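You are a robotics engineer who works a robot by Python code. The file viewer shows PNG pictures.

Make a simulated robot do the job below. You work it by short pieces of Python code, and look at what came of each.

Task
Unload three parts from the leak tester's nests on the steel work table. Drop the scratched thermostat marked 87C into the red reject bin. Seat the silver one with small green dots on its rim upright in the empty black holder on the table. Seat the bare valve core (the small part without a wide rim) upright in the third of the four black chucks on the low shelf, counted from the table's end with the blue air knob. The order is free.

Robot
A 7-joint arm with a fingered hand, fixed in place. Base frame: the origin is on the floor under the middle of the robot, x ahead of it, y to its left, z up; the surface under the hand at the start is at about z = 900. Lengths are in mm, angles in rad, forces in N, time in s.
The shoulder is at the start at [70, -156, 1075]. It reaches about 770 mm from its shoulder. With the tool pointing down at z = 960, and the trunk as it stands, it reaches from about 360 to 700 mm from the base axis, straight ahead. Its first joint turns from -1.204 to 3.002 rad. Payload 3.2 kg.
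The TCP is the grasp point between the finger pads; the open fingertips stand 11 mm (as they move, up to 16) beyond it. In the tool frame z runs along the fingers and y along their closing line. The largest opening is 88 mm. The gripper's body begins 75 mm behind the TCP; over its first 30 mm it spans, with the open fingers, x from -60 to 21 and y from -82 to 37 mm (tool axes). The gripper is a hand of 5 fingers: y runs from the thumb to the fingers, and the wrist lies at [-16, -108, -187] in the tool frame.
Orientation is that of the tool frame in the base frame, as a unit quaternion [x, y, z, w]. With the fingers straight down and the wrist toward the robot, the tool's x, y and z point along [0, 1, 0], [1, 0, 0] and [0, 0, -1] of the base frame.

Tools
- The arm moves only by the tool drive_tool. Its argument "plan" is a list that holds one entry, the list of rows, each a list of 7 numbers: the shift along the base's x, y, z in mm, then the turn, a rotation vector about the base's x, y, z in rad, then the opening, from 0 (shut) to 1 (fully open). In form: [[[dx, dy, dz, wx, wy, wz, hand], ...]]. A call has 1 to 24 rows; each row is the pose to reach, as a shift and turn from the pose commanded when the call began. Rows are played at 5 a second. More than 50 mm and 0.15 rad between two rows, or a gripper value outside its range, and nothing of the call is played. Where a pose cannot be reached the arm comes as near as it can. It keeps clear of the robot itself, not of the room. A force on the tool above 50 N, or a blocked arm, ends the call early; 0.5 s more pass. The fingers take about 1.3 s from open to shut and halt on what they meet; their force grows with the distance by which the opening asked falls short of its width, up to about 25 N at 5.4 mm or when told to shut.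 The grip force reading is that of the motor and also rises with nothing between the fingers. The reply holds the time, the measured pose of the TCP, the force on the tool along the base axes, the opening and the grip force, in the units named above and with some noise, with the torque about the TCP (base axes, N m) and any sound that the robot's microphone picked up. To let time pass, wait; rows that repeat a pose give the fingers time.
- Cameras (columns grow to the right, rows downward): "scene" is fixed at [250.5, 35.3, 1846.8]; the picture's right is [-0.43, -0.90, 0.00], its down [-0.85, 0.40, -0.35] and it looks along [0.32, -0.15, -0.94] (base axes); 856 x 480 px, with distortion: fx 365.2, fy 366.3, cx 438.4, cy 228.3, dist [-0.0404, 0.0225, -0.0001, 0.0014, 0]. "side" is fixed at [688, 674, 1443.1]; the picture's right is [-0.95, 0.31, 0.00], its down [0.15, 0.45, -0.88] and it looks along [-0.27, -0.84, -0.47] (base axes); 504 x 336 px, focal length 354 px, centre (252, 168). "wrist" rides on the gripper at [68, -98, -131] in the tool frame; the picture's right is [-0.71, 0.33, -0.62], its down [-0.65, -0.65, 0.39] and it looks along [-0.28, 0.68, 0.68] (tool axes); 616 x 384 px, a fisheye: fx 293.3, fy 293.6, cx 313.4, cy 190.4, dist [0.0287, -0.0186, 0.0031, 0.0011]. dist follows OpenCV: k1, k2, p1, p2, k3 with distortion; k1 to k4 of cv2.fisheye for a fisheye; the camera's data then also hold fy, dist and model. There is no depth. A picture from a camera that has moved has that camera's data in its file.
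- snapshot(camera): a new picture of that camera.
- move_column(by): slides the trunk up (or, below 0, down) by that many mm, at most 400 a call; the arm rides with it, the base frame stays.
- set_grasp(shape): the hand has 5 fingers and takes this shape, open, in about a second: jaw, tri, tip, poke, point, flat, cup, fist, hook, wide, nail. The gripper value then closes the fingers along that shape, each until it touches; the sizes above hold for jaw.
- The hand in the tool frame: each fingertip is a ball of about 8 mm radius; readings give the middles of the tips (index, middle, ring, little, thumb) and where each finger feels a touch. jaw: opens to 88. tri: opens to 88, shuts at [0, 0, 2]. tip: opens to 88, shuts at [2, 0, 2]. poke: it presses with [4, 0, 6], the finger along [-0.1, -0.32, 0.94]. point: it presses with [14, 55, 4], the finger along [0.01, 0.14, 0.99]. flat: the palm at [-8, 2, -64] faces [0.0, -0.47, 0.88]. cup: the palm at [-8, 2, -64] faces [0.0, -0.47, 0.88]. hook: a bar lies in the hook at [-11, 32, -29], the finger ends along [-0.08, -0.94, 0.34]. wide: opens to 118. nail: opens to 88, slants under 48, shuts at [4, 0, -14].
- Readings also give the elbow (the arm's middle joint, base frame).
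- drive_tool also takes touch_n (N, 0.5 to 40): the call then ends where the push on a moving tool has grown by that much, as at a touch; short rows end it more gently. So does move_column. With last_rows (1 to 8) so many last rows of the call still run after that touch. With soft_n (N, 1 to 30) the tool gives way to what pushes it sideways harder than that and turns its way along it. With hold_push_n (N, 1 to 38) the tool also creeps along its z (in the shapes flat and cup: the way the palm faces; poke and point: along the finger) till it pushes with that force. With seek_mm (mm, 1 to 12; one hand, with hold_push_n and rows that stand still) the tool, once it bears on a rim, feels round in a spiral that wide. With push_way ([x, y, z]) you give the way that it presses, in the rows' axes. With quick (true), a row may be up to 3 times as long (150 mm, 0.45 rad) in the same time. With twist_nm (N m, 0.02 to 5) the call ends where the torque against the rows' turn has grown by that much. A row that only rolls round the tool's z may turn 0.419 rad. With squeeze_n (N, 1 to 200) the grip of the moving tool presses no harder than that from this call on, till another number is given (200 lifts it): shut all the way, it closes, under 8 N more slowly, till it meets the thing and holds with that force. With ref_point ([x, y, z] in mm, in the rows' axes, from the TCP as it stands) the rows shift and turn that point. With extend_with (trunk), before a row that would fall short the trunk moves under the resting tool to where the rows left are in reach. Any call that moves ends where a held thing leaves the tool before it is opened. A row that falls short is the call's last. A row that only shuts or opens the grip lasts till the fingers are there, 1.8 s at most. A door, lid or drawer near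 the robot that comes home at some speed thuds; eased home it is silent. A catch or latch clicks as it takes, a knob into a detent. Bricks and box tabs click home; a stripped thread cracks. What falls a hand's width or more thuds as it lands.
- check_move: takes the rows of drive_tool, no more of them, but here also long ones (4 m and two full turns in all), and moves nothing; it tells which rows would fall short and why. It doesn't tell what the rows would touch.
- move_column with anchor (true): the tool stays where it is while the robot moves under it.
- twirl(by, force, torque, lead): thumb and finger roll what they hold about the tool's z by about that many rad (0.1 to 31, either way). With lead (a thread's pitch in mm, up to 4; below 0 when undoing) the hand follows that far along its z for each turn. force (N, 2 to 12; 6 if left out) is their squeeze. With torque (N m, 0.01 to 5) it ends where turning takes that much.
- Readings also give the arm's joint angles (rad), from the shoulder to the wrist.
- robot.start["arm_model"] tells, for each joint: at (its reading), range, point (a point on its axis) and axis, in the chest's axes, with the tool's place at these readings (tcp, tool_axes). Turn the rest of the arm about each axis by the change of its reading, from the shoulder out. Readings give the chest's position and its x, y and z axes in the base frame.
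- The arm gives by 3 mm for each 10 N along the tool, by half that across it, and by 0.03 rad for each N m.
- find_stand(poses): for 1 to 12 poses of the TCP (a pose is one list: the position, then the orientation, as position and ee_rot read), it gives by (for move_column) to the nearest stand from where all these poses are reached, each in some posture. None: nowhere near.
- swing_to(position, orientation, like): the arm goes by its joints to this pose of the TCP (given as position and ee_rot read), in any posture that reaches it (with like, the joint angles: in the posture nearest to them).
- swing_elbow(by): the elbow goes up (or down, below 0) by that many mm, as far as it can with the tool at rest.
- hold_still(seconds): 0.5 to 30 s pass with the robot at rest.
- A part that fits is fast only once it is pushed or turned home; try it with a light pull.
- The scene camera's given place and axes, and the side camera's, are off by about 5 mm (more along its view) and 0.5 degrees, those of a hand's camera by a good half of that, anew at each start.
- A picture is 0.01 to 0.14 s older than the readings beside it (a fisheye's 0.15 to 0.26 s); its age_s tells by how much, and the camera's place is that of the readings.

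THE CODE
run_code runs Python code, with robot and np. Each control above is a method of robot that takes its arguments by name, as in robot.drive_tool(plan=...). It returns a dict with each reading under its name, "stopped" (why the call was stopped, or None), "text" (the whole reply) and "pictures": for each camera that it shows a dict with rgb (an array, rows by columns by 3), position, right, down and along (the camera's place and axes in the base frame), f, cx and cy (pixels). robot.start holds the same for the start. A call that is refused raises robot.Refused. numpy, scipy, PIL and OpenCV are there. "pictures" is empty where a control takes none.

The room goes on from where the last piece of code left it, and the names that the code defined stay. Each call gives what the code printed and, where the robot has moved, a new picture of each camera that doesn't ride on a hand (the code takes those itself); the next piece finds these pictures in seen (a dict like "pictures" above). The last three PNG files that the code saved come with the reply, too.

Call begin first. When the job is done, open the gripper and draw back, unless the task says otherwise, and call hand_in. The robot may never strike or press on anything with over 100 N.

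Request:
begin()

```text
The code runs in /workdir/runs/start0.
t: 0.0
position: [398.8, -215.0, 1271.2]
ee_rot: [0.707, 0.707, 0.001, 0.0]
ft_force: [-0.5, -0.6, -0.6]
moment: [0.01, -0.04, 0.02]
gripper_width: 87.9
grip_force: 0.1
shape: jaw
fingertips: [[10.2, 50.3, -0.7], [-10.2, 51.8, 3.4], [-27.4, 50.5, -0.9], [-46.4, 47.4, -20.3], [-0.7, -52.0, 1.8]]
joint angles: [2.96, 0.925, 1.098, 1.459, -1.164, -1.761, 0.468]
elbow: [114.3, -338.0, 1238.8]
trunk travel left (down, up): [-700.0, 140.0]
chest position: [0.8, -1.6, 1072.7]
chest axes: [[1.0, 0.0002, -0.0002], [-0.0002, 1.0, 0.0015], [0.0002, -0.0015, 1.0]]
at 0 s; pictures: scene, side
```

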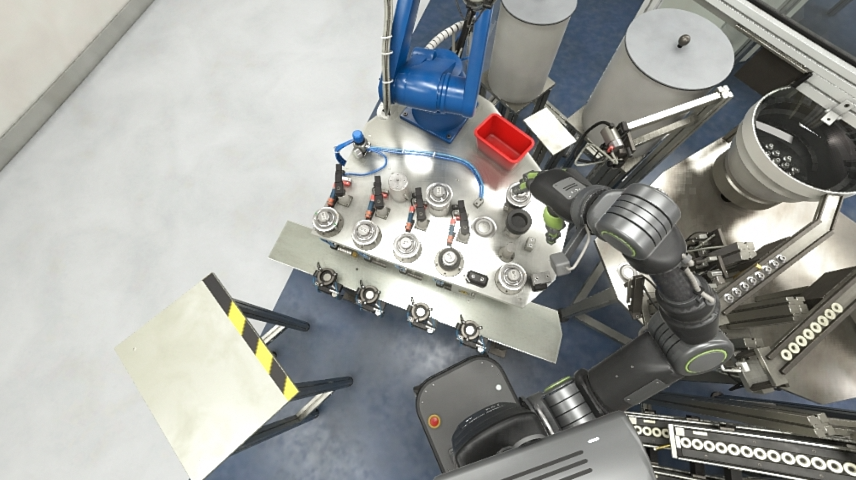

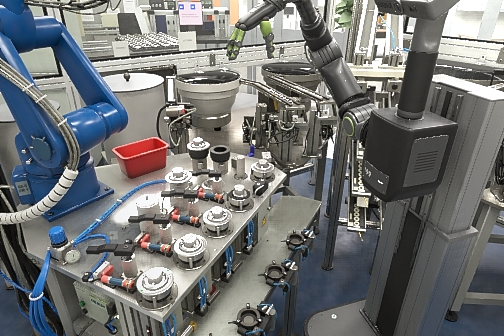

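```python
import numpy as np, cv2
from PIL import Image
print(robot.start.keys())
print(robot.start['arm_model'])
for k,p in robot.start['pictures'].items():
    print(k,{a:(b if a!='rgb' else b.shape) for a,b in p.items()})
def save(p,name,box=None,s=1):
    im=p['rgb'] if isinstance(p,dict) else p
    if box: im=im[box[1]:box[3],box[0]:box[2]]
    if s!=1: im=cv2.resize(im,None,fx=s,fy=s,interpolation=cv2.INTER_CUBIC)
    Image.fromarray(im).save(name)
save(robot.start['pictures']['scene'],'a.png',(260,90,600,380),4)
save(robot.start['pictures']['side'],'b.png',(60,110,340,336),5)
r=robot.snapshot(camera='wrist')
print(r['text'])
w=r['pictures']['wrist']
print({a:(b if a!='rgb' else b.shape) for a,b in w.items()})
save(w,'c.png',None,2)
```

```text
dict_keys(['stopped', 'text', 't', 'position', 'ee_rot', 'ft_force', 'moment', 'gripper_width', 'grip_force', 'shape', 'fingertips', 'joint angles', 'elbow', 'trunk travel left (down, up)', 'chest position', 'chest axes', 'pictures', 'arm_model'])
{'at': [2.9599, 0.92485, 1.09764, 1.45944, -1.16396, -1.76121, 0.4681], 'range': [[-1.15192, 2.96706], [-0.40143, 2.56563], [-2.56563, 2.56563], [0.03491, 2.51327], [-2.86234, 2.86234], [-2.00713, 2.00713], [-3.00197, 3.00197]], 'point': [[69.8, -88.5, 0.4], [69.8, -154.1, 0.5], [77.9, -213.6, 44.7], [113.0, -337.2, 165.2], [170.9, -318.2, 245.5], [291.3, -226.7, 385.0], [324.4, -226.7, 341.1]], 'axis': [[0.0, -1.0, 0.0015], [0.9836, -0.0003, -0.1806], [0.1087, -0.7976, 0.5933], [-0.8098, 0.2751, 0.5183], [0.5851, 0.4447, 0.6781], [0.3608, -0.8917, 0.2735], [0.6024, -0.0011, -0.7982]], 'slides': [False, False, False, False, False, False, False], 'tcp': [399.1, -210.8, 198.3], 'tool_axes': [[-0.0007, 1.0, -0.0019], [1.0, 0.0007, 0.0008], [0.0008, -0.0019, -1.0]]}
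scene {'position': array([ 250.5,   35.3, 1846.8]), 'right': array([-0.4256, -0.9049,  0.    ]), 'down': array([-0.8474,  0.3985, -0.351 ]), 'along': array([ 0.3176, -0.1494, -0.9364]), 'f': 365.2, 'cx': 438.4, 'cy': 228.3, 'fy': 366.3, 'dist': array([-0.0404,  0.0225, -0.0001,  0.0014,  0.    ]), 'model': 'radial', 'age_s': 0.04, 'rgb': (480, 856, 3)}
wrist {'position': array([ 301.9, -147.2, 1402.8]), 'right': array([ 0.3314, -0.708 ,  0.6236]), 'down': array([-0.6515, -0.6498, -0.3916]), 'along': array([ 0.6824, -0.2766, -0.6766]), 'f': 293.3, 'cx': 313.4, 'cy': 190.4, 'fy': 293.6, 'dist': array([ 0.0287, -0.0186,  0.0031,  0.0011]), 'model': 'fisheye', 'age_s': 0.236, 'rgb': (384, 616, 3)}
side {'position': array([ 688. ,  674. , 1443.1]), 'right': array([-0.9506,  0.3104,  0.    ]), 'down': array([ 0.1469,  0.4499, -0.8809]), 'along': array([-0.2734, -0.8374, -0.4733]), 'f': 353.5, 'cx': 252.0, 'cy': 168.0, 'age_s': 0.048, 'rgb': (336, 504, 3)}
taken
{'position': array([ 301.9, -147.2, 1402.8]), 'right': array([ 0.3314, -0.708 ,  0.6236]), 'down': array([-0.6515, -0.6498, -0.3916]), 'along': array([ 0.6824, -0.2766, -0.6766]), 'f': 293.3, 'cx': 313.4, 'cy': 190.4, 'fy': 293.6, 'dist': array([ 0.0287, -0.0186,  0.0031,  0.0011]), 'model': 'fisheye', 'age_s': 0.236, 'rgb': (384, 616, 3)}
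at 0 s; pictures: a.png, b.png, c.png
```

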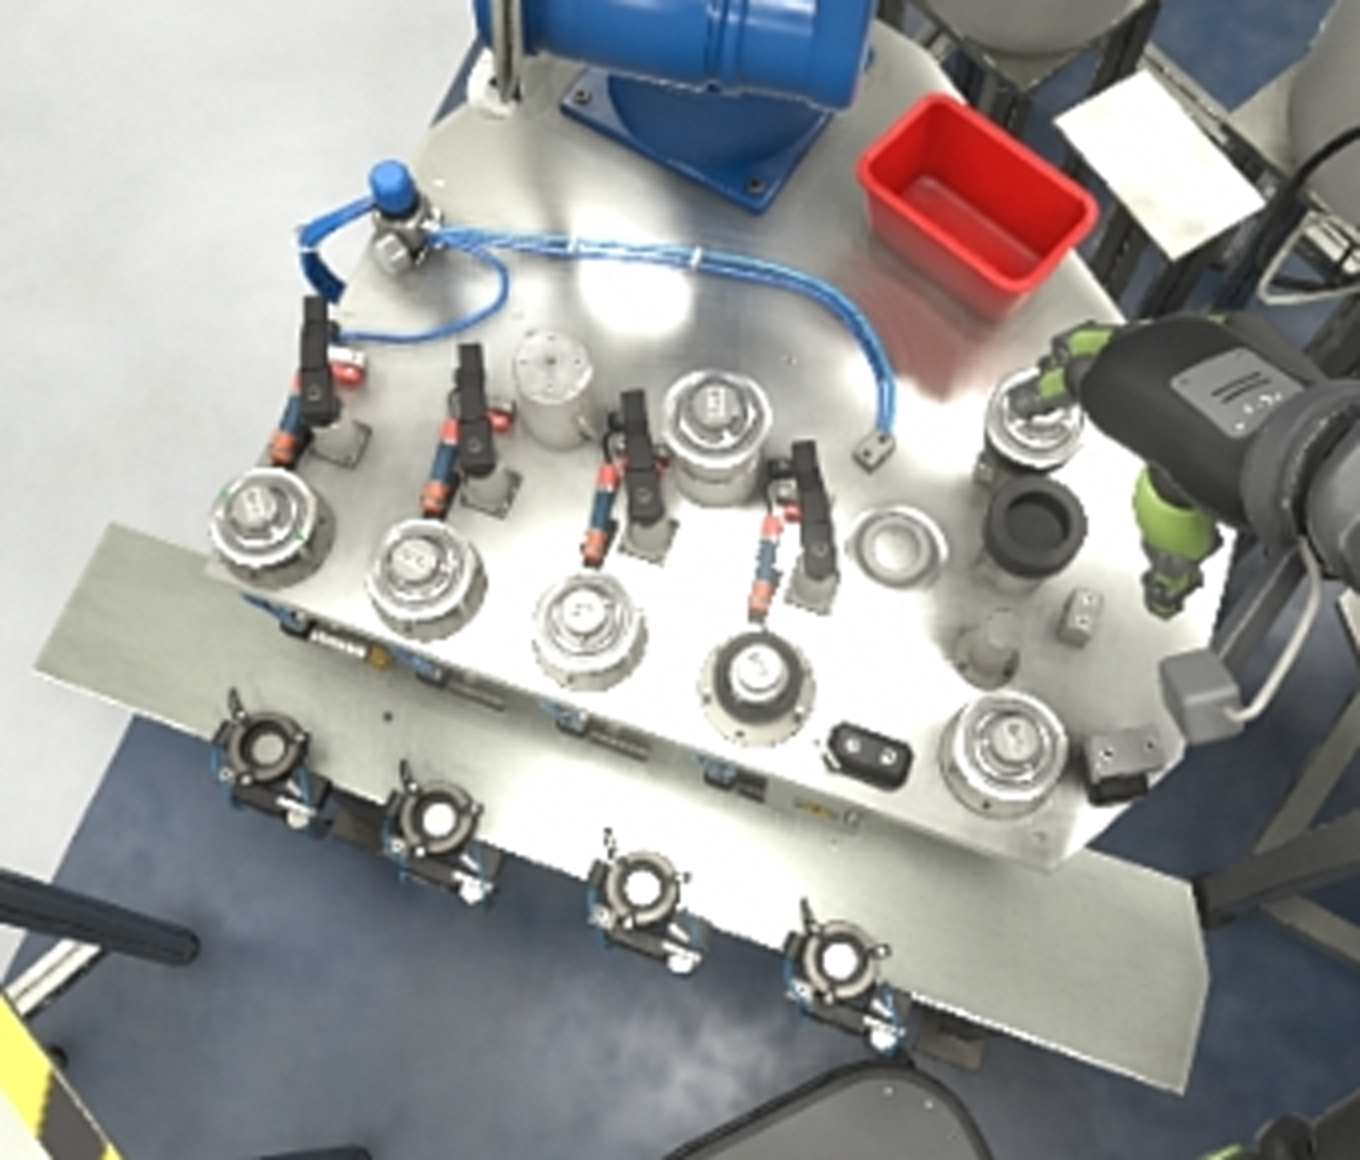

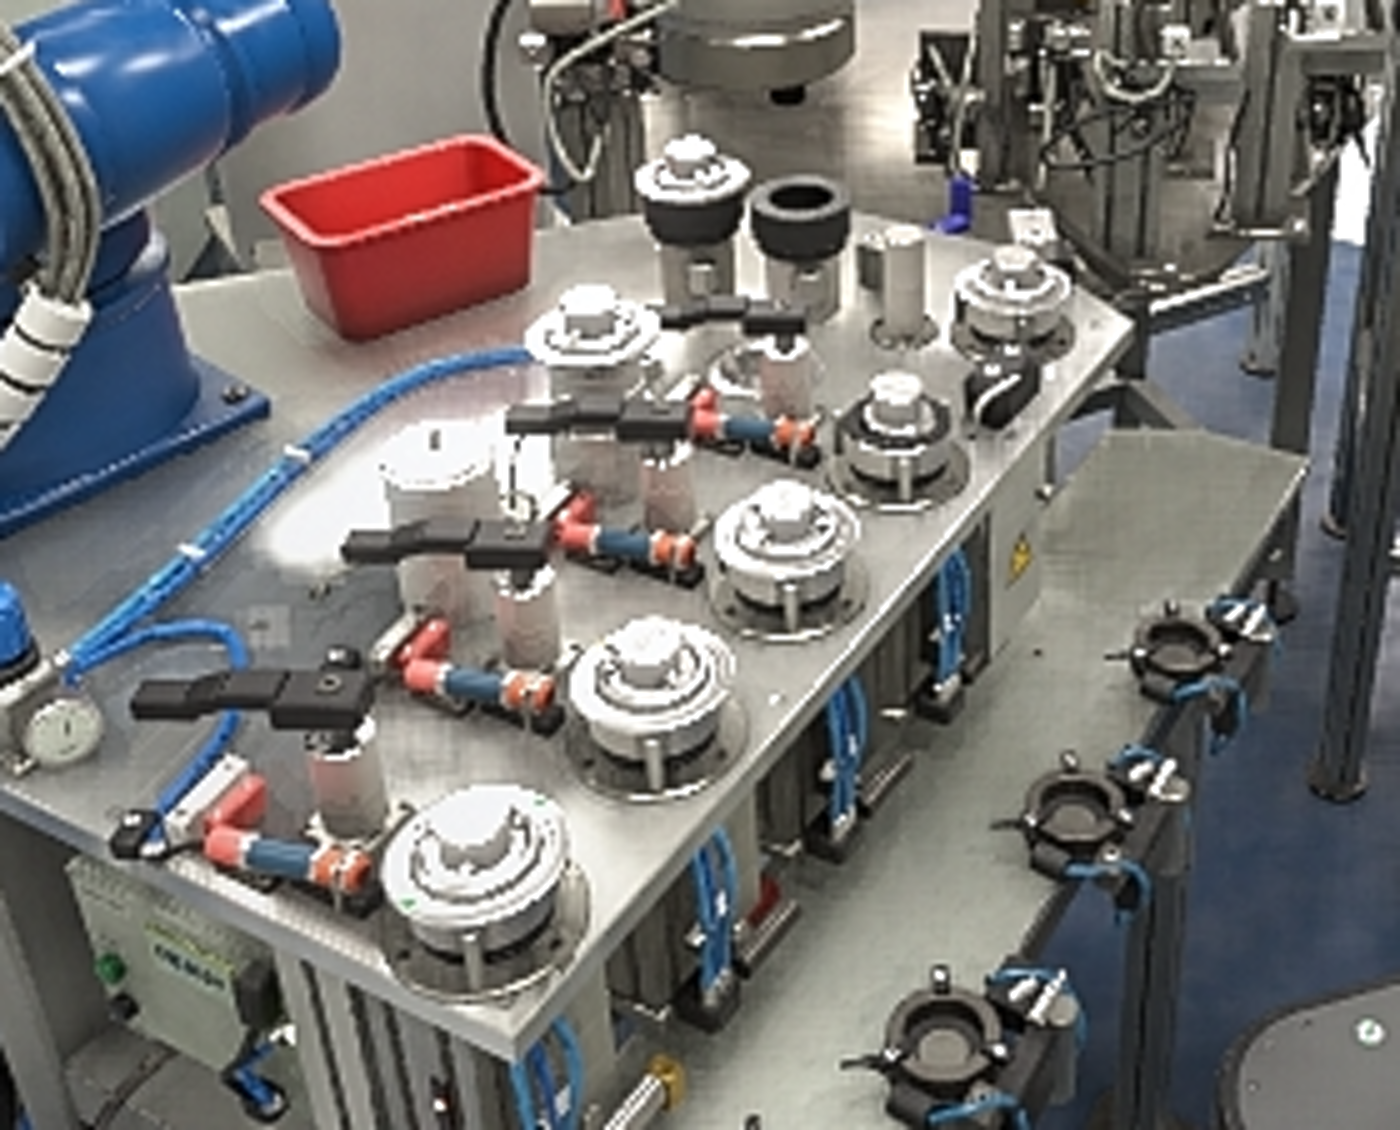

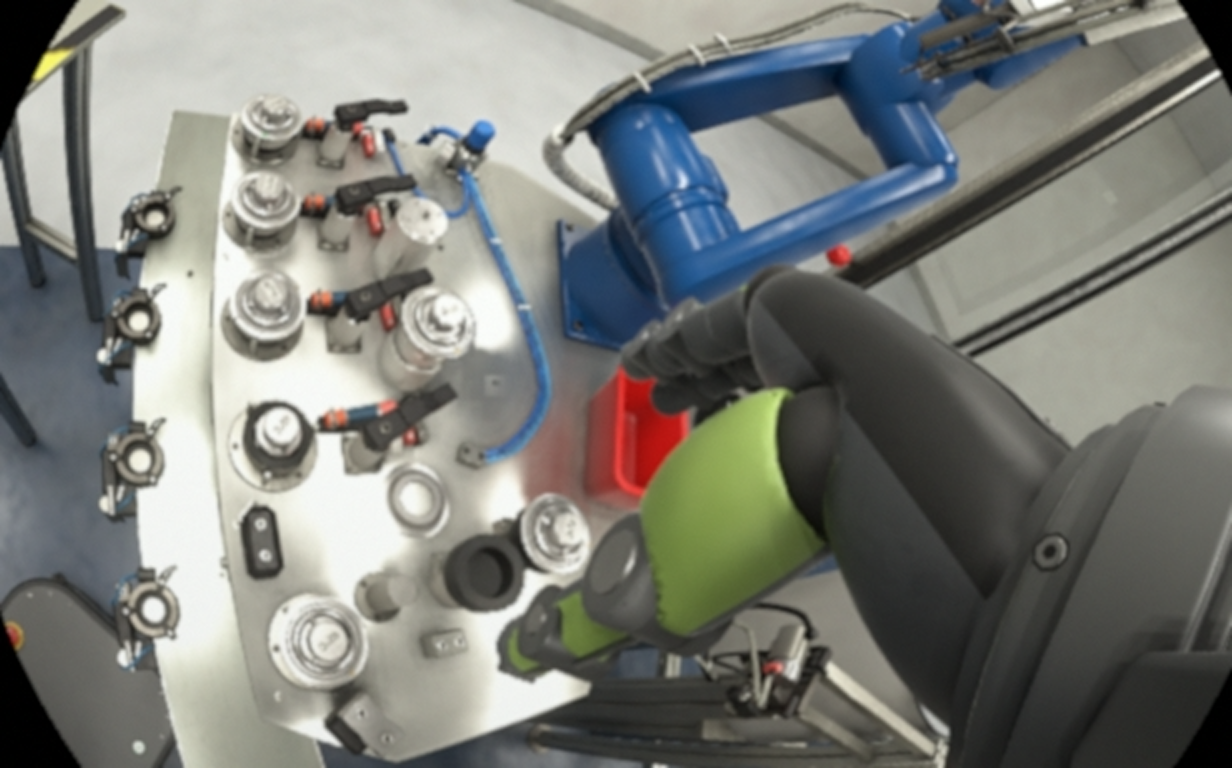

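```python
from scipy.spatial.transform import Rotation as Rot
def ray(p,u,v):
    fx=p['f'];fy=p.get('fy',fx)
    K=np.array([[fx,0,p['cx']],[0,fy,p['cy']],[0,0,1.]])
    pt=np.array([[[u,v]]],float)
    m=p.get('model')
    if m=='fisheye':
        xd=np.array([(u-p['cx'])/fx,(v-p['cy'])/fy]); td=np.linalg.norm(xd); k=p['dist']; t=td
        for _ in range(20):
            f=t*(1+k[0]*t**2+k[1]*t**4+k[2]*t**6+k[3]*t**8)-td
            df=1+3*k[0]*t**2+5*k[1]*t**4+7*k[2]*t**6+9*k[3]*t**8
            t-=f/df
        dd=np.array([*(xd/max(td,1e-9)*np.sin(t)),np.cos(t)])
    elif m=='radial':
        x=cv2.undistortPoints(pt,K,np.array(p['dist'],float))[0,0]; dd=np.array([x[0],x[1],1])
    else:
        dd=np.array([(u-p['cx'])/fx,(v-p['cy'])/fy,1])
    d=dd[0]*np.array(p['right'])+dd[1]*np.array(p['down'])+dd[2]*np.array(p['along'])
    return np.array(p['position'],float),d/np.linalg.norm(d)
def proj(p,X):
    X=np.atleast_2d(np.array(X,float))-np.array(p['position'])
    c=np.stack([X@np.array(p['right']),X@np.array(p['down']),X@np.array(p['along'])],1)
    fx=p['f'];fy=p.get('fy',fx);m=p.get('model')
    if m=='fisheye':
        r=np.hypot(c[:,0],c[:,1]);t=np.arctan2(r,c[:,2]);k=p['dist']
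        td=t*(1+k[0]*t**2+k[1]*t**4+k[2]*t**6+k[3]*t**8)
        x=c[:,0]/np.maximum(r,1e-9)*td;y=c[:,1]/np.maximum(r,1e-9)*td
    else:
        x=c[:,0]/c[:,2];y=c[:,1]/c[:,2]
        if m=='radial':
            k1,k2,p1,p2,k3=p['dist'];r2=x*x+y*y;s=1+k1*r2+k2*r2**2+k3*r2**3
            x,y=x*s+2*p1*x*y+p2*(r2+2*x*x),y*s+p1*(r2+2*y*y)+2*p2*x*y
    return np.stack([x*fx+p['cx'],y*fy+p['cy']],1)
def tri(obs):
    A=np.zeros((3,3));b=np.zeros(3);R=[]
    for p,u,v in obs:
        o,d=ray(p,u,v);M=np.eye(3)-np.outer(d,d);A+=M;b+=M@o;R.append((o,M))
    X=np.linalg.solve(A,b)
    return X.round(1),[round(float(np.linalg.norm(M@(X-o))),1) for o,M in R]
def onz(p,u,v,z):
    o,d=ray(p,u,v);return (o+d*(z-o[2])/d[2]).round(1)
S0=robot.start['pictures']['scene'];D0=robot.start['pictures']['side'];W0=w
def sc(u,v): return (S0,260+(u+.5)/4-.5,90+(v+.5)/4-.5)
def sd(u,v): return (D0,60+(u+.5)/5-.5,110+(v+.5)/5-.5)
def wr(u,v,p=None): return (p or W0,(u+.5)/2-.5,(v+.5)/2-.5)
pts={'n1':(sc(256,503),sd(474,815),wr(277,110)),
'n2':(sc(416,560),sd(650,640),wr(268,190)),
'n3':(sc(585,607),sd(788,497),wr(270,289)),
'n4':(sc(758,665),sd(897,385),wr(282,425)),
'n5':(sc(1014,742),sd(1017,255),wr(328,640)),
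'n6':(sc(716,402),sd(590,297),wr(452,311)),
'holder':(sc(1036,520),sd(802,194),wr(487,572)),
'c1':(sc(268,745),sd(945,1035),wr(153,214)),
'c2':(sc(438,817),sd(1077,808),wr(137,319)),
'c3':(sc(642,885),sd(1177,645),wr(138,458)),
}
for k,o in pts.items(): print(k,tri(o),tri(o[:2]))
```

```text
n1 (array([708.6, 153.1, 956. ]), [6.0, 2.5, 7.8]) (array([711. , 153.2, 960.5]), [1.8, 1.8])
n2 (array([627.5,  73. , 956.6]), [4.6, 3.7, 8.3]) (array([630.9,  71.3, 958.3]), [0.4, 0.4])
n3 (array([549.8, -10.3, 960.6]), [6.7, 1.7, 7.8]) (array([552.7, -14.8, 958.6]), [2.3, 2.3])
n4 (array([470. , -96.2, 957.3]), [4.6, 2.5, 6.9]) (array([472.7, -99.2, 956.7]), [0.9, 0.9])
n5 (array([ 359.1, -218.5,  957.7]), [3.6, 2.5, 5.7]) (array([ 360.8, -222. ,  956.4]), [0.3, 0.3])
n6 (array([ 622. , -139.4, 1012.8]), [4.8, 0.9, 5.5]) (array([ 623.8, -141.1, 1014.1]), [2.0, 2.0])
holder (array([ 473.6, -293.7,  980.1]), [6.5, 2.4, 8.7]) (array([ 476.4, -297.6,  981. ]), [1.9, 1.9])
c1 (array([569.2, 208.7, 850.3]), [24.6, 24.7, 18.6]) (array([567.1, 223.5, 876. ]), [19.3, 19.3])
c2 (array([474.6, 118.2, 857.2]), [21.8, 21.7, 18.7]) (array([475. , 134.7, 880.1]), [15.9, 15.9])
c3 (array([379.6,  16.9, 849.6]), [16.3, 22.0, 15.1]) (array([379.6,  30.5, 864.4]), [16.0, 16.0])
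at 0 s; pictures: none, as the robot has not moved
```

```python
pts={'c1':(sc(268,745),wr(153,214)),
'c2':(sc(438,817),wr(137,319),sd(945,1035)),
'c3':(sc(642,885),wr(138,458),sd(1077,808)),
'c4':(sc(840,958),wr(153,607),sd(1177,645)),
'bin a':(sc(862,170),sd(262,200)),
'bin b':(sc(1000,310),sd(543,180)),
'knob':(sc(392,178),wr(482,128)),
'bolt':(sc(756,184),sd(236,393)),
'corner':(sc(1052,868),sd(1130,322)),
'corner2':(sc(207,570),sd(517,1030)),
'lever4':(sc(806,447),sd(660,315),wr(452,392)),
'lever3':(sc(634,396),sd(510,417),wr(430,275)),
'lever2':(sc(470,350),sd(345,543),wr(412,181)),
'lever1':(sc(315,302),sd(135,693),wr(405,105)),
'post':(sc(998,632),sd(903,232),wr(400,590)),
'n7':(sc(1036,398),sd(690,147),wr(563,528)),
}
for k,o in pts.items(): print(k,tri(o))
for q in [(862,170),(935,97),(1098,210),(1000,315)]:
    print([onz(*sc(*q),z) for z in (950,980,1000)])
print(robot.start['text'])
```

```text
c1 (array([614.6, 236.1, 767.6]), [7.2, 7.2])
c2 (array([516.8, 141.5, 751. ]), [4.6, 9.9, 5.4])
c3 (array([406.2,  24. , 750.3]), [5.1, 9.1, 4.5])
c4 (array([298.6, -84.7, 749.3]), [4.6, 8.3, 4.7])
bin a (array([ 769.8, -317.7, 1001.1]), [17.9, 17.9])
bin b (array([ 622.8, -351.6,  985.6]), [3.0, 3.0])
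knob (array([897.1, -10.8, 971.3]), [8.6, 8.6])
bolt (array([ 815.6, -264.7,  921.7]), [2.9, 2.9])
corner (array([ 285. , -220.6,  897.6]), [0.7, 0.7])
corner2 (array([707. , 207.6, 905.3]), [1.8, 1.8])
lever4 (array([ 584.1, -185.5,  973.4]), [6.4, 2.3, 4.3])
lever3 (array([ 668.9, -100.2,  972.7]), [3.9, 2.3, 6.1])
lever2 (array([747.4, -14.3, 972.8]), [3.9, 3.8, 7.5])
lever1 (array([826.5,  67.7, 975.7]), [2.9, 4.2, 7.0])
post (array([ 422.4, -241.4,  970.7]), [3.2, 4.1, 7.2])
n7 (array([ 536.7, -324.9, 1006.2]), [8.8, 2.3, 10.6])
[array([ 779.5, -331.8,  950. ]), array([ 761.8, -319.5,  980. ]), array([ 750. , -311.3, 1000. ])]
[array([ 813.9, -410.8,  950. ]), array([ 795.1, -395.9,  980. ]), array([ 782.5, -385.9, 1000. ])]
[array([ 676.9, -470.6,  950. ]), array([ 662.6, -453.7,  980. ]), array([ 653.1, -442.4, 1000. ])]
[array([ 631.5, -364.2,  950. ]), array([ 618.7, -350.8,  980. ]), array([ 610.2, -341.9, 1000. ])]
t: 0.0
position: [398.8, -215.0, 1271.2]
ee_rot: [0.707, 0.707, 0.001, 0.0]
ft_force: [-0.5, -0.6, -0.6]
moment: [0.01, -0.04, 0.02]
gripper_width: 87.9
grip_force: 0.1
shape: jaw
fingertips: [[10.2, 50.3, -0.7], [-10.2, 51.8, 3.4], [-27.4, 50.5, -0.9], [-46.4, 47.4, -20.3], [-0.7, -52.0, 1.8]]
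joint angles: [2.96, 0.925, 1.098, 1.459, -1.164, -1.761, 0.468]
elbow: [114.3, -338.0, 1238.8]
trunk travel left (down, up): [-700.0, 140.0]
chest position: [0.8, -1.6, 1072.7]
chest axes: [[1.0, 0.0002, -0.0002], [-0.0002, 1.0, 0.0015], [0.0002, -0.0015, 1.0]]
at 0 s; pictures: none, as the robot has not moved
```

```python
R0=np.array([[0,1,0],[1,0,0],[0,0,-1.]]).T
def Rtool(yaw,tilt=0,roll=0):
    # yaw: heading of tool y about base z (deg); tilt: fingers lean outward (deg); roll about heading
    return Rot.from_euler('z',yaw,degrees=True).as_matrix()@Rot.from_euler('y',-tilt,degrees=True).as_matrix()@Rot.from_euler('x',roll,degrees=True).as_matrix()@R0
print(Rtool(0,30).round(2))
last=robot.start
HAND=1.0
def cur():
    return np.array(last['position'],float),Rot.from_quat(last['ee_rot']).as_matrix()
def brief(r):
    keys=['t','position','ft_force','moment','gripper_width','grip_force','joint angles','elbow','chest position']
    print('stopped:',r['stopped'],{k:(np.round(r[k],3).tolist()) for k in keys if k in r})
def rows_to(pos,R,hand,step=30,astep=0.1,p0=None,Rc=None):
    if p0 is None: p0,Rc=cur()
    d=np.array(pos,float)-p0; rv=Rot.from_matrix(R@Rc.T).as_rotvec()
    n=int(max(1,np.ceil(np.linalg.norm(d)/step),np.ceil(np.linalg.norm(rv)/astep)))
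    return [[*(d*i/n),*(rv*i/n),hand] for i in range(1,n+1)]
def chk(pos,R,hand=1.0):
    rows=rows_to(pos,R,hand,60,0.2)
    r=robot.check_move(plan=[[list(map(float,x)) for x in rows]])
    print(r['text'])
def Q(R): return Rot.from_matrix(R).as_quat().tolist()
chk([600,-100,1100],Rtool(0,0))
chk([680,40,1080],Rtool(20,15))
for t in (15,20,25,30,35):
    print(t,robot.find_stand(poses=[[709,153,945,*Q(Rtool(26,t))]])['text'])
```

```text
[[ 0.    0.87  0.5 ]
 [ 1.    0.    0.  ]
 [ 0.    0.5  -0.87]]
every row is in reach
fingertips at the last pose, as now bent (base frame): [[651.0, -89.0, 1102.0], [653.0, -108.0, 1098.0], [652.0, -126.0, 1102.0], [648.0, -144.0, 1121.0], [549.0, -98.0, 1099.0]]
every row is in reach
fingertips at the last pose, as now bent (base frame): [[723.0, 67.0, 1095.0], [732.0, 50.0, 1092.0], [736.0, 32.0, 1095.0], [734.0, 12.0, 1112.0], [634.0, 25.0, 1066.0]]
15 by: None
20 by: None
25 by: None
30 by: 0.0
35 by: 0.0
at 0 s; pictures: scene, side
```

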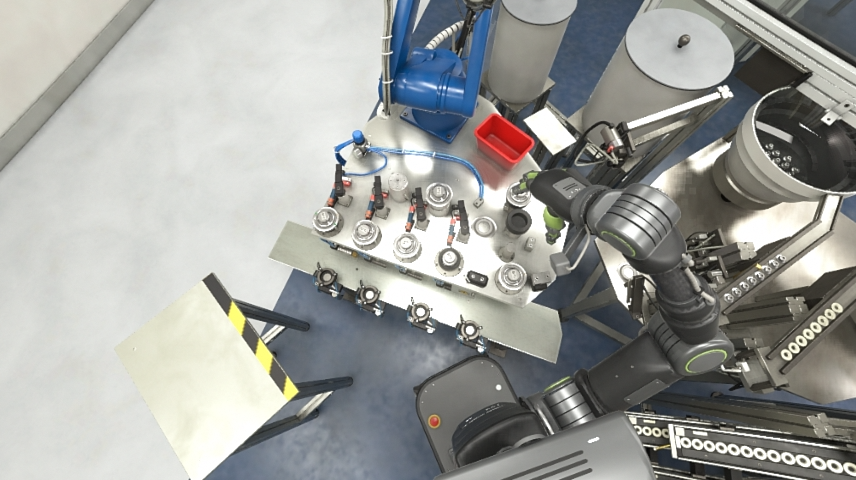

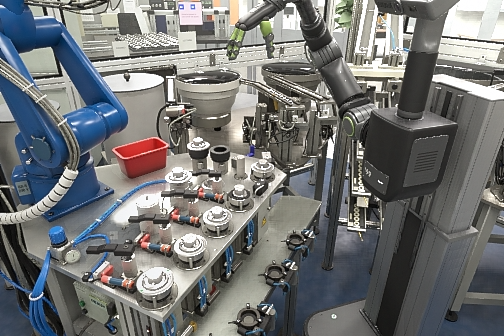

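```python
def drive(rows,**kw):
    global last
    r=robot.drive_tool(plan=[[list(map(float,x)) for x in rows]],**kw)
    last=r
    return r
def go(pos,R=None,hand=None,step=30,astep=0.1,quiet=False,**kw):
    global HAND
    if hand is not None: HAND=hand
    if R is None: R=cur()[1]
    for it in range(5):
        rows=rows_to(pos,R,HAND,step,astep)
        r=drive(rows[:24],**kw)
        if r['stopped'] or len(rows)<=24: break
    if not quiet: brief(r)
    return r
shots={}
def snap(name=None,cam='wrist'):
    robot.hold_still(seconds=0.5)
    p=robot.snapshot(camera=cam)['pictures'][cam]
    if name: shots[name]=p
    return p
def view(p,X,half=50,px=600,up=None,mark=None):
    # perspective re-projection looking at X, half = half-width in mm
    o=np.array(p['position'],float);X=np.array(X,float);a=X-o;a/=np.linalg.norm(a)
    if up is None: up=np.array([1.,0,0.3]) if abs(a[2])>0.85 else np.array([0,0,1.])
    r=np.cross(a,up);r/=np.linalg.norm(r);d=np.cross(a,r)
    g=(np.arange(px)+.5-px/2)/(px/2)*half
    U,V=np.meshgrid(g,g)
    P=X+U[...,None]*r+V[...,None]*d
    uv=proj(p,P.reshape(-1,3)).reshape(px,px,2).astype(np.float32)
    return cv2.remap(p['rgb'],uv[...,0],uv[...,1],cv2.INTER_CUBIC)
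def top(p,X,half=50,px=600,grid=0):
    # orthophoto on the plane z=X[2]; up=+x, right=-y
    g=(np.arange(px)+.5-px/2)/(px/2)*half
    U,V=np.meshgrid(g,g)
    P=np.stack([X[0]-V,X[1]-U,np.full_like(U,X[2])],-1)
    uv=proj(p,P.reshape(-1,3)).reshape(px,px,2).astype(np.float32)
    im=cv2.remap(p['rgb'],uv[...,0],uv[...,1],cv2.INTER_CUBIC)
    if grid:
        for t in np.arange(-(half//grid)*grid,half+1,grid):
            for s in np.arange(-(half//grid)*grid,half+1,grid):
                cv2.drawMarker(im,(int(px/2+t/half*px/2),int(px/2+s/half*px/2)),(255,0,0) if (t==0 and s==0) else (0,160,255),cv2.MARKER_CROSS,7,1)
    return im
N={1:[709,153,958],2:[629,72,958],3:[551,-12,958],4:[471,-97,957],5:[360,-220,957],6:[623,-140,1013],7:[537,-325,1006]}
go([430,-250,1150],Rtool(0,0))
go([430,-250,1040],Rtool(0,0))
p=snap('A')
save(p,'a.png',None,2)
save(np.hstack([top(p,N[5],45),top(p,N[4],45)]),'b.png')
```

```text
stopped: None {'t': 2.1, 'position': [432.8, -248.1, 1151.2], 'ft_force': [0.0, -0.2, -0.7], 'moment': [-0.03, -0.03, 0.04], 'gripper_width': 87.9, 'grip_force': 0.1, 'joint angles': [2.649, 1.302, 1.262, 1.831, -1.433, -1.648, 0.517], 'elbow': [120.8, -389.1, 1151.8], 'chest position': [1.0, -2.1, 1074.1]}
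stopped: None {'t': 3.4, 'position': [429.5, -252.6, 1040.7], 'ft_force': [0.7, -0.3, 0.1], 'moment': [0.0, 0.01, 0.02], 'gripper_width': 87.9, 'grip_force': 0.0, 'joint angles': [2.564, 1.587, 1.134, 2.149, -1.625, -1.496, 0.564], 'elbow': [93.2, -404.8, 1084.2], 'chest position': [0.8, -2.1, 1074.1]}
at 4 s; pictures: scene, side, a.png, b.png
```

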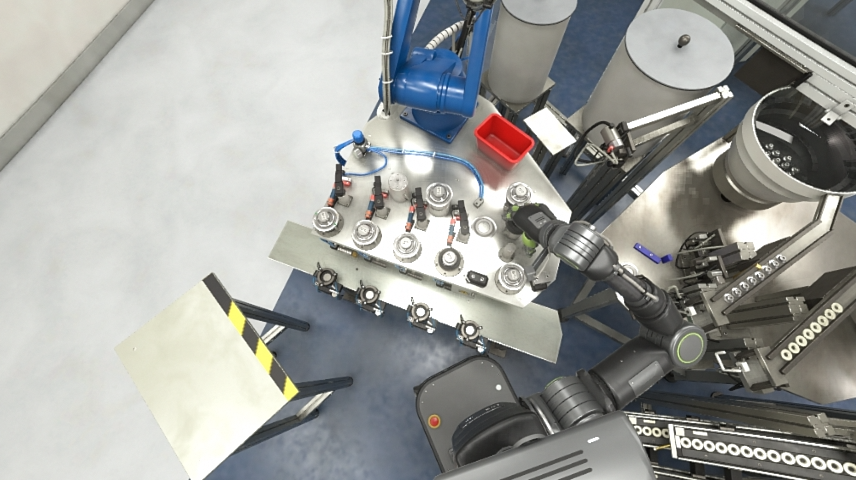

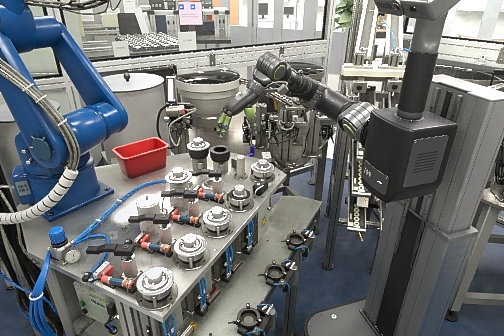

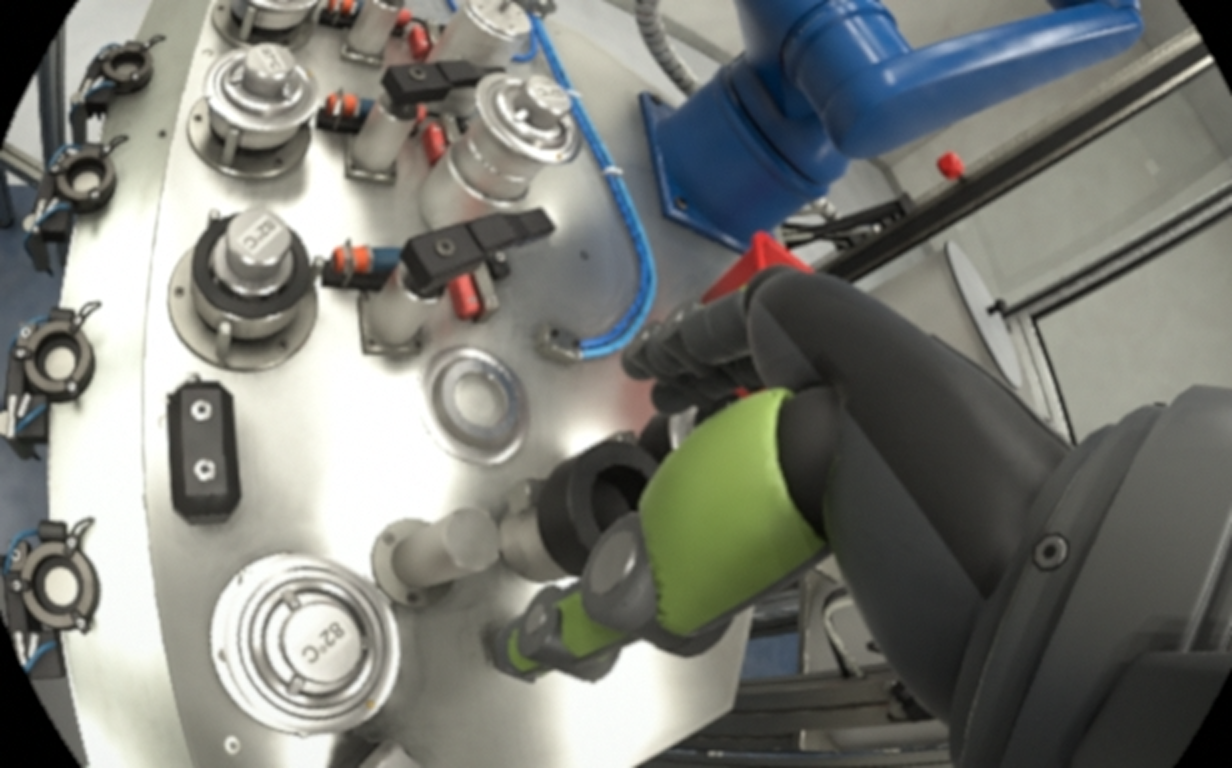

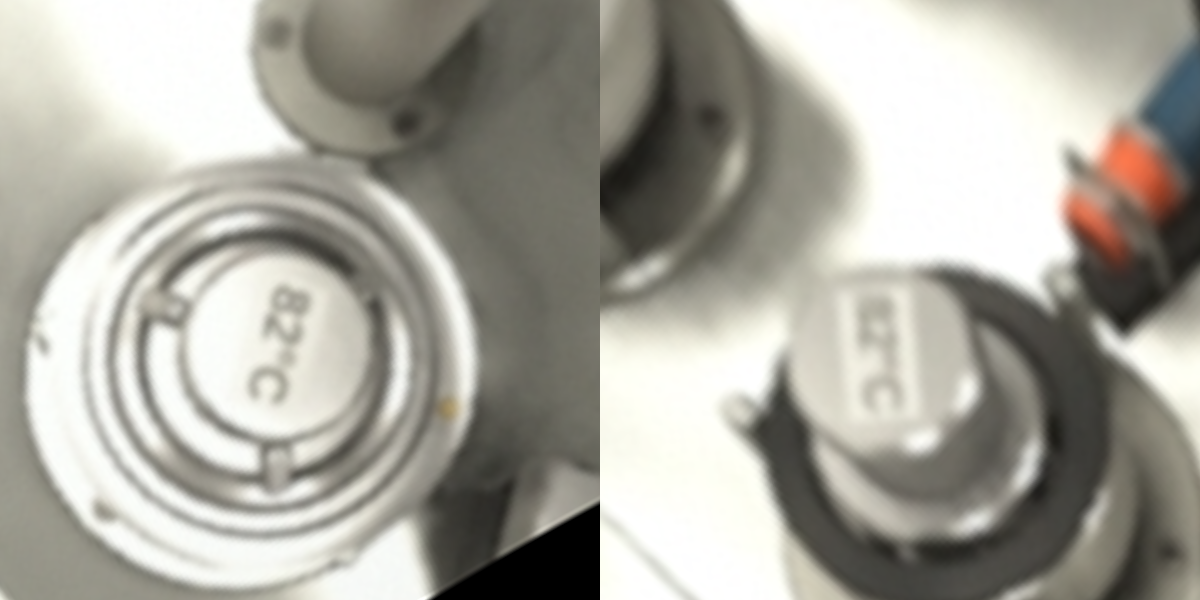

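```python
go([430,-250,1085],Rtool(0,0),quiet=True)
go([520,-140,1075],Rtool(0,0))
p=snap('B')
save(p,'a.png',None,2)
im1=np.hstack([top(p,N[4],45),top(p,N[3],45)])
go([590,-60,1050],Rtool(10,5))
p=snap('C')
save(p,'c.png',None,2)
save(np.vstack([im1,np.hstack([top(p,N[3],45),top(p,N[2],45)])]),'b.png')
```

```text
stopped: None {'t': 7.3, 'position': [515.6, -138.1, 1073.6], 'ft_force': [0.2, 0.1, -0.8], 'moment': [0.02, -0.02, 0.0], 'gripper_width': 87.9, 'grip_force': 0.1, 'joint angles': [2.421, 0.969, 1.162, 1.815, -1.517, -1.312, 0.813], 'elbow': [184.0, -343.8, 1188.4], 'chest position': [1.5, -1.6, 1074.3]}
stopped: None {'t': 9.1, 'position': [590.5, -60.3, 1052.5], 'ft_force': [0.9, 0.3, -0.2], 'moment': [0.0, 0.01, 0.01], 'gripper_width': 87.9, 'grip_force': 0.0, 'joint angles': [2.224, 0.688, 1.197, 1.55, -1.532, -1.061, 0.714], 'elbow': [240.6, -294.2, 1192.7], 'chest position': [0.7, -0.2, 1074.9]}
at 10 s; pictures: scene, side, a.png, c.png, b.png
```

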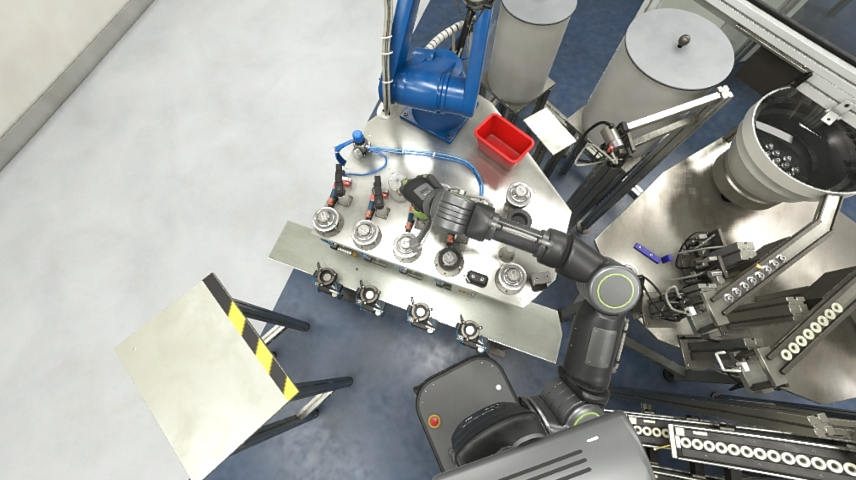

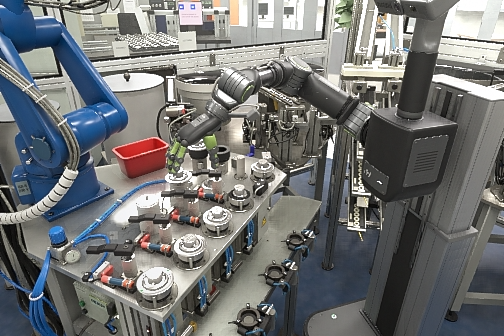

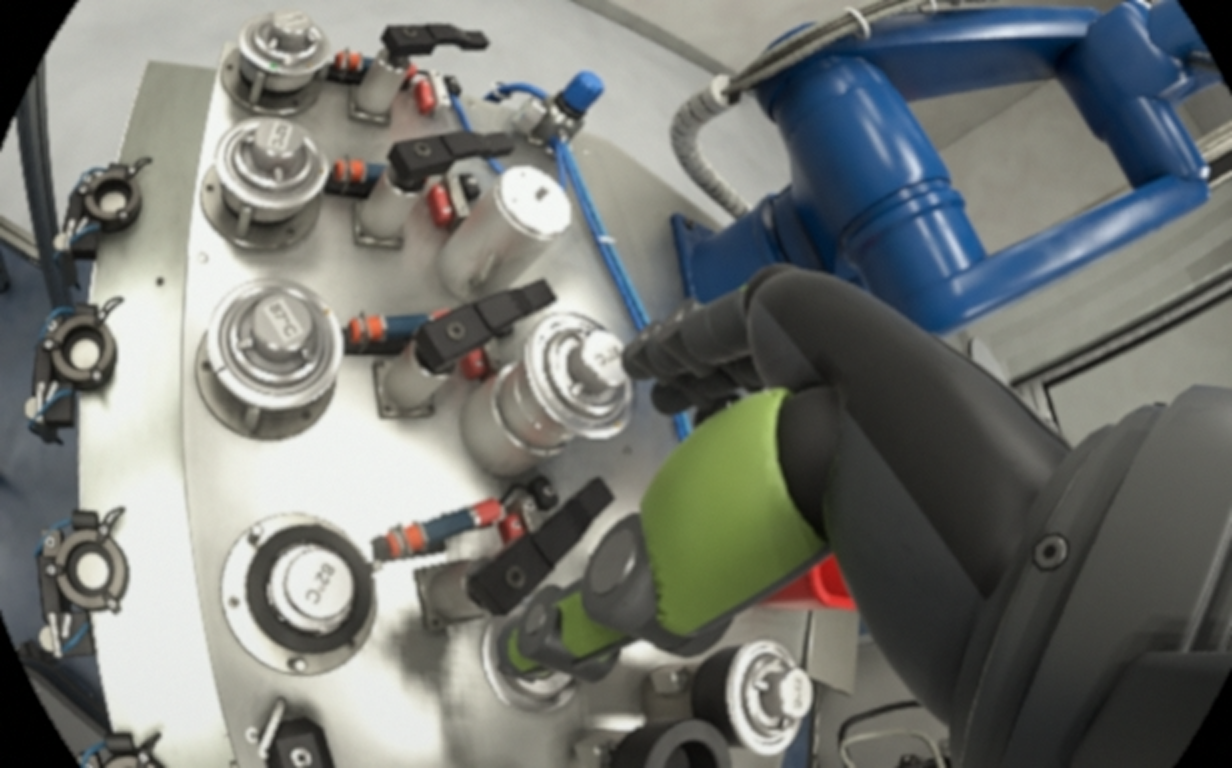

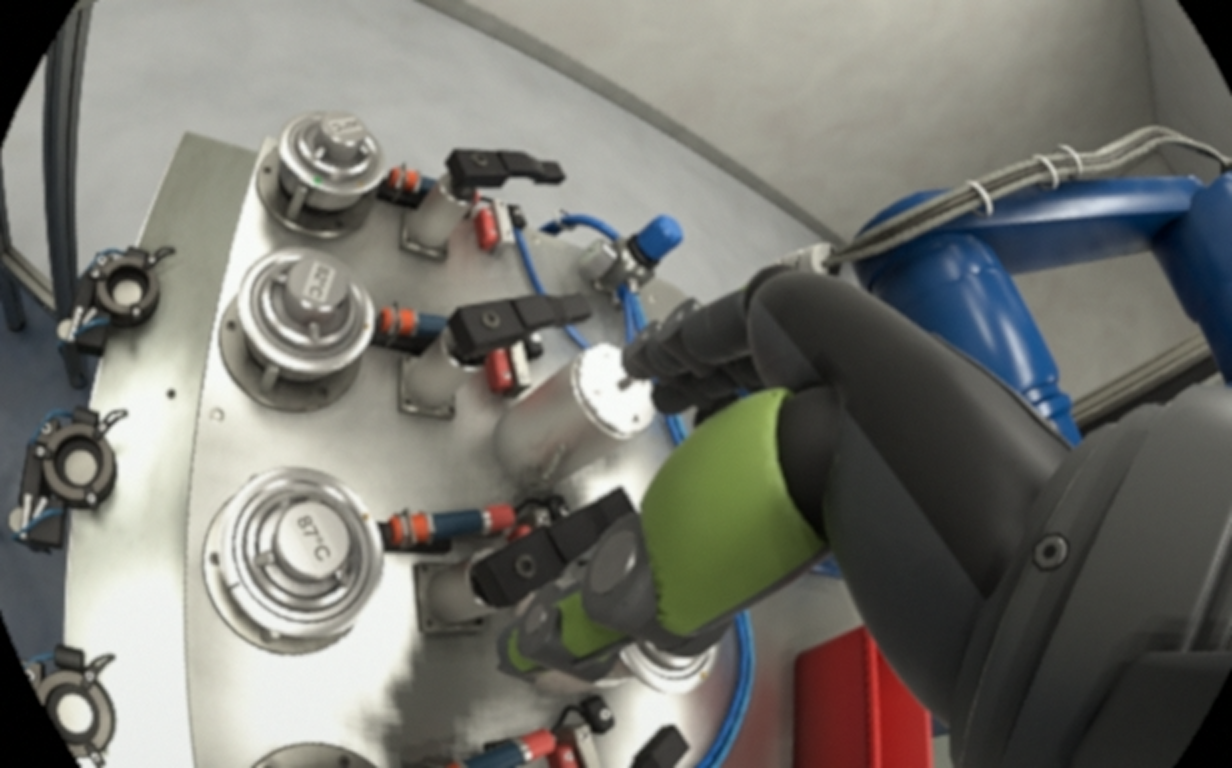

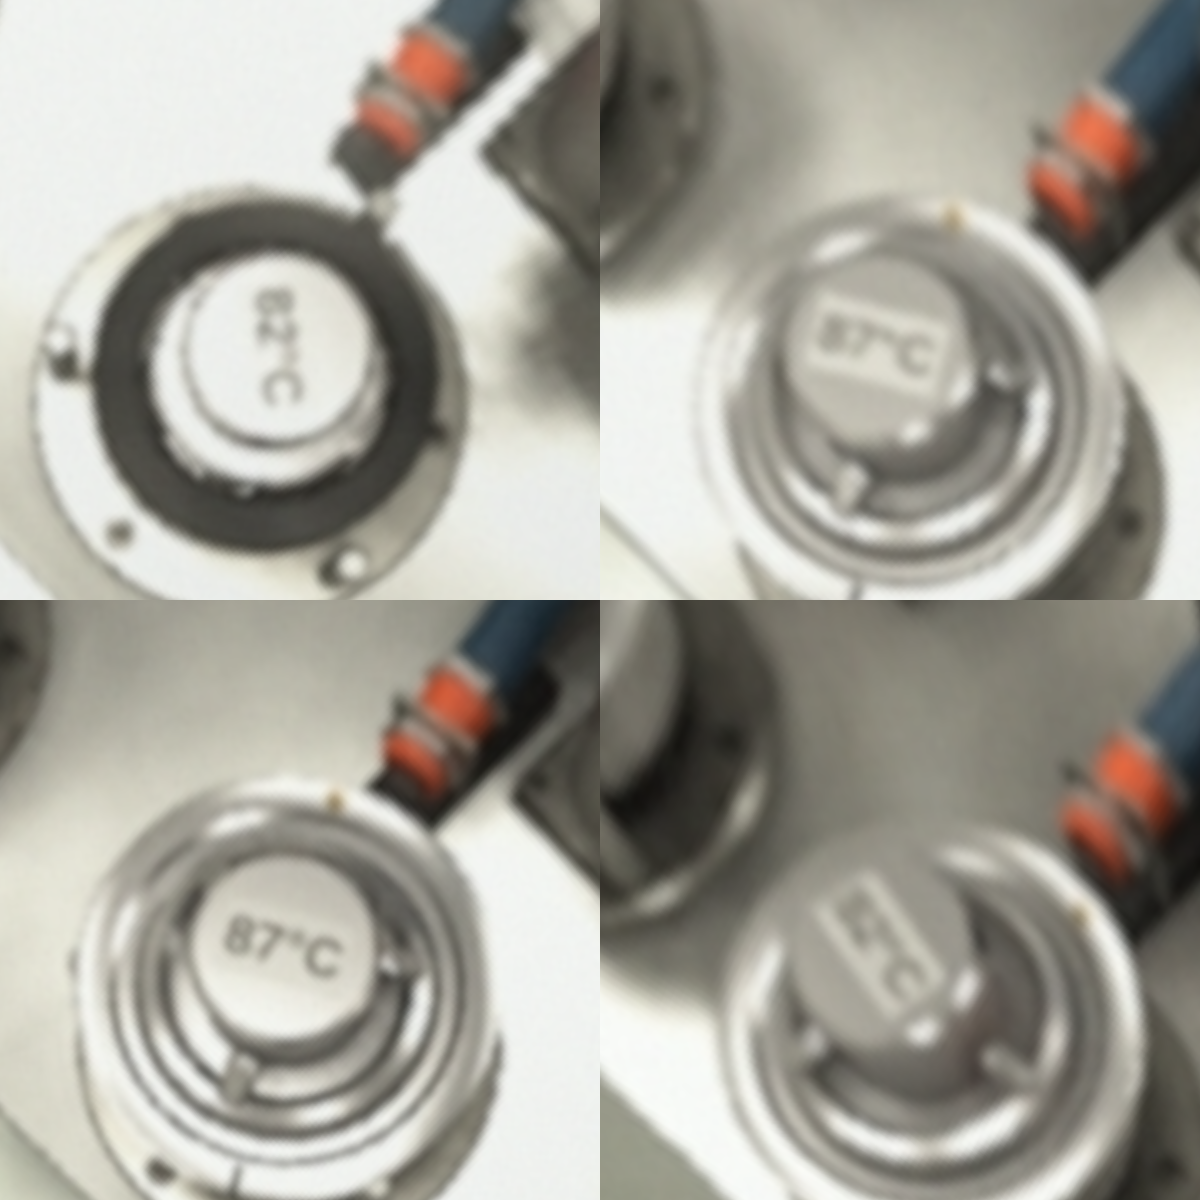

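```python
go([680,30,1050],Rtool(20,18))
p=snap('D')
im1=np.hstack([top(p,N[2],45),top(p,N[1],45)])
chk([720,120,1030],Rtool(28,35))
go([715,120,1035],Rtool(28,35))
p=snap('E')
save(p,'a.png',None,2)
save(np.vstack([im1,np.hstack([top(p,N[2],45),top(p,N[1],45)])]),'b.png')
save(np.vstack([np.hstack([top(shots['A'],N[6],45),top(shots['B'],N[6],45)]),np.hstack([top(shots['B'],N[7],45),top(W0,N[7],45)])]),'c.png')
```

```text
stopped: None {'t': 11.2, 'position': [682.1, 29.5, 1050.5], 'ft_force': [0.7, 0.1, -0.8], 'moment': [-0.01, -0.02, -0.02], 'gripper_width': 87.9, 'grip_force': 0.1, 'joint angles': [2.018, 0.37, 1.253, 1.154, -1.607, -0.742, 0.579], 'elbow': [289.7, -220.0, 1171.3], 'chest position': [0.0, -1.5, 1074.8]}
every row is in reach
fingertips at the last pose, as now bent (base frame): [[752.0, 147.0, 1059.0], [764.0, 132.0, 1056.0], [770.0, 114.0, 1059.0], [766.0, 92.0, 1072.0], [684.0, 100.0, 998.0]]
stopped: None {'t': 13.2, 'position': [714.5, 118.5, 1035.2], 'ft_force': [-0.5, 0.6, 0.1], 'moment': [-0.01, -0.02, -0.02], 'gripper_width': 87.9, 'grip_force': 0.0, 'joint angles': [1.876, 0.178, 1.211, 1.004, -1.965, -0.351, 0.862], 'elbow': [311.7, -173.5, 1140.6], 'chest position': [0.4, -1.2, 1075.2]}
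at 14 s; pictures: scene, side, a.png, b.png, c.png
```

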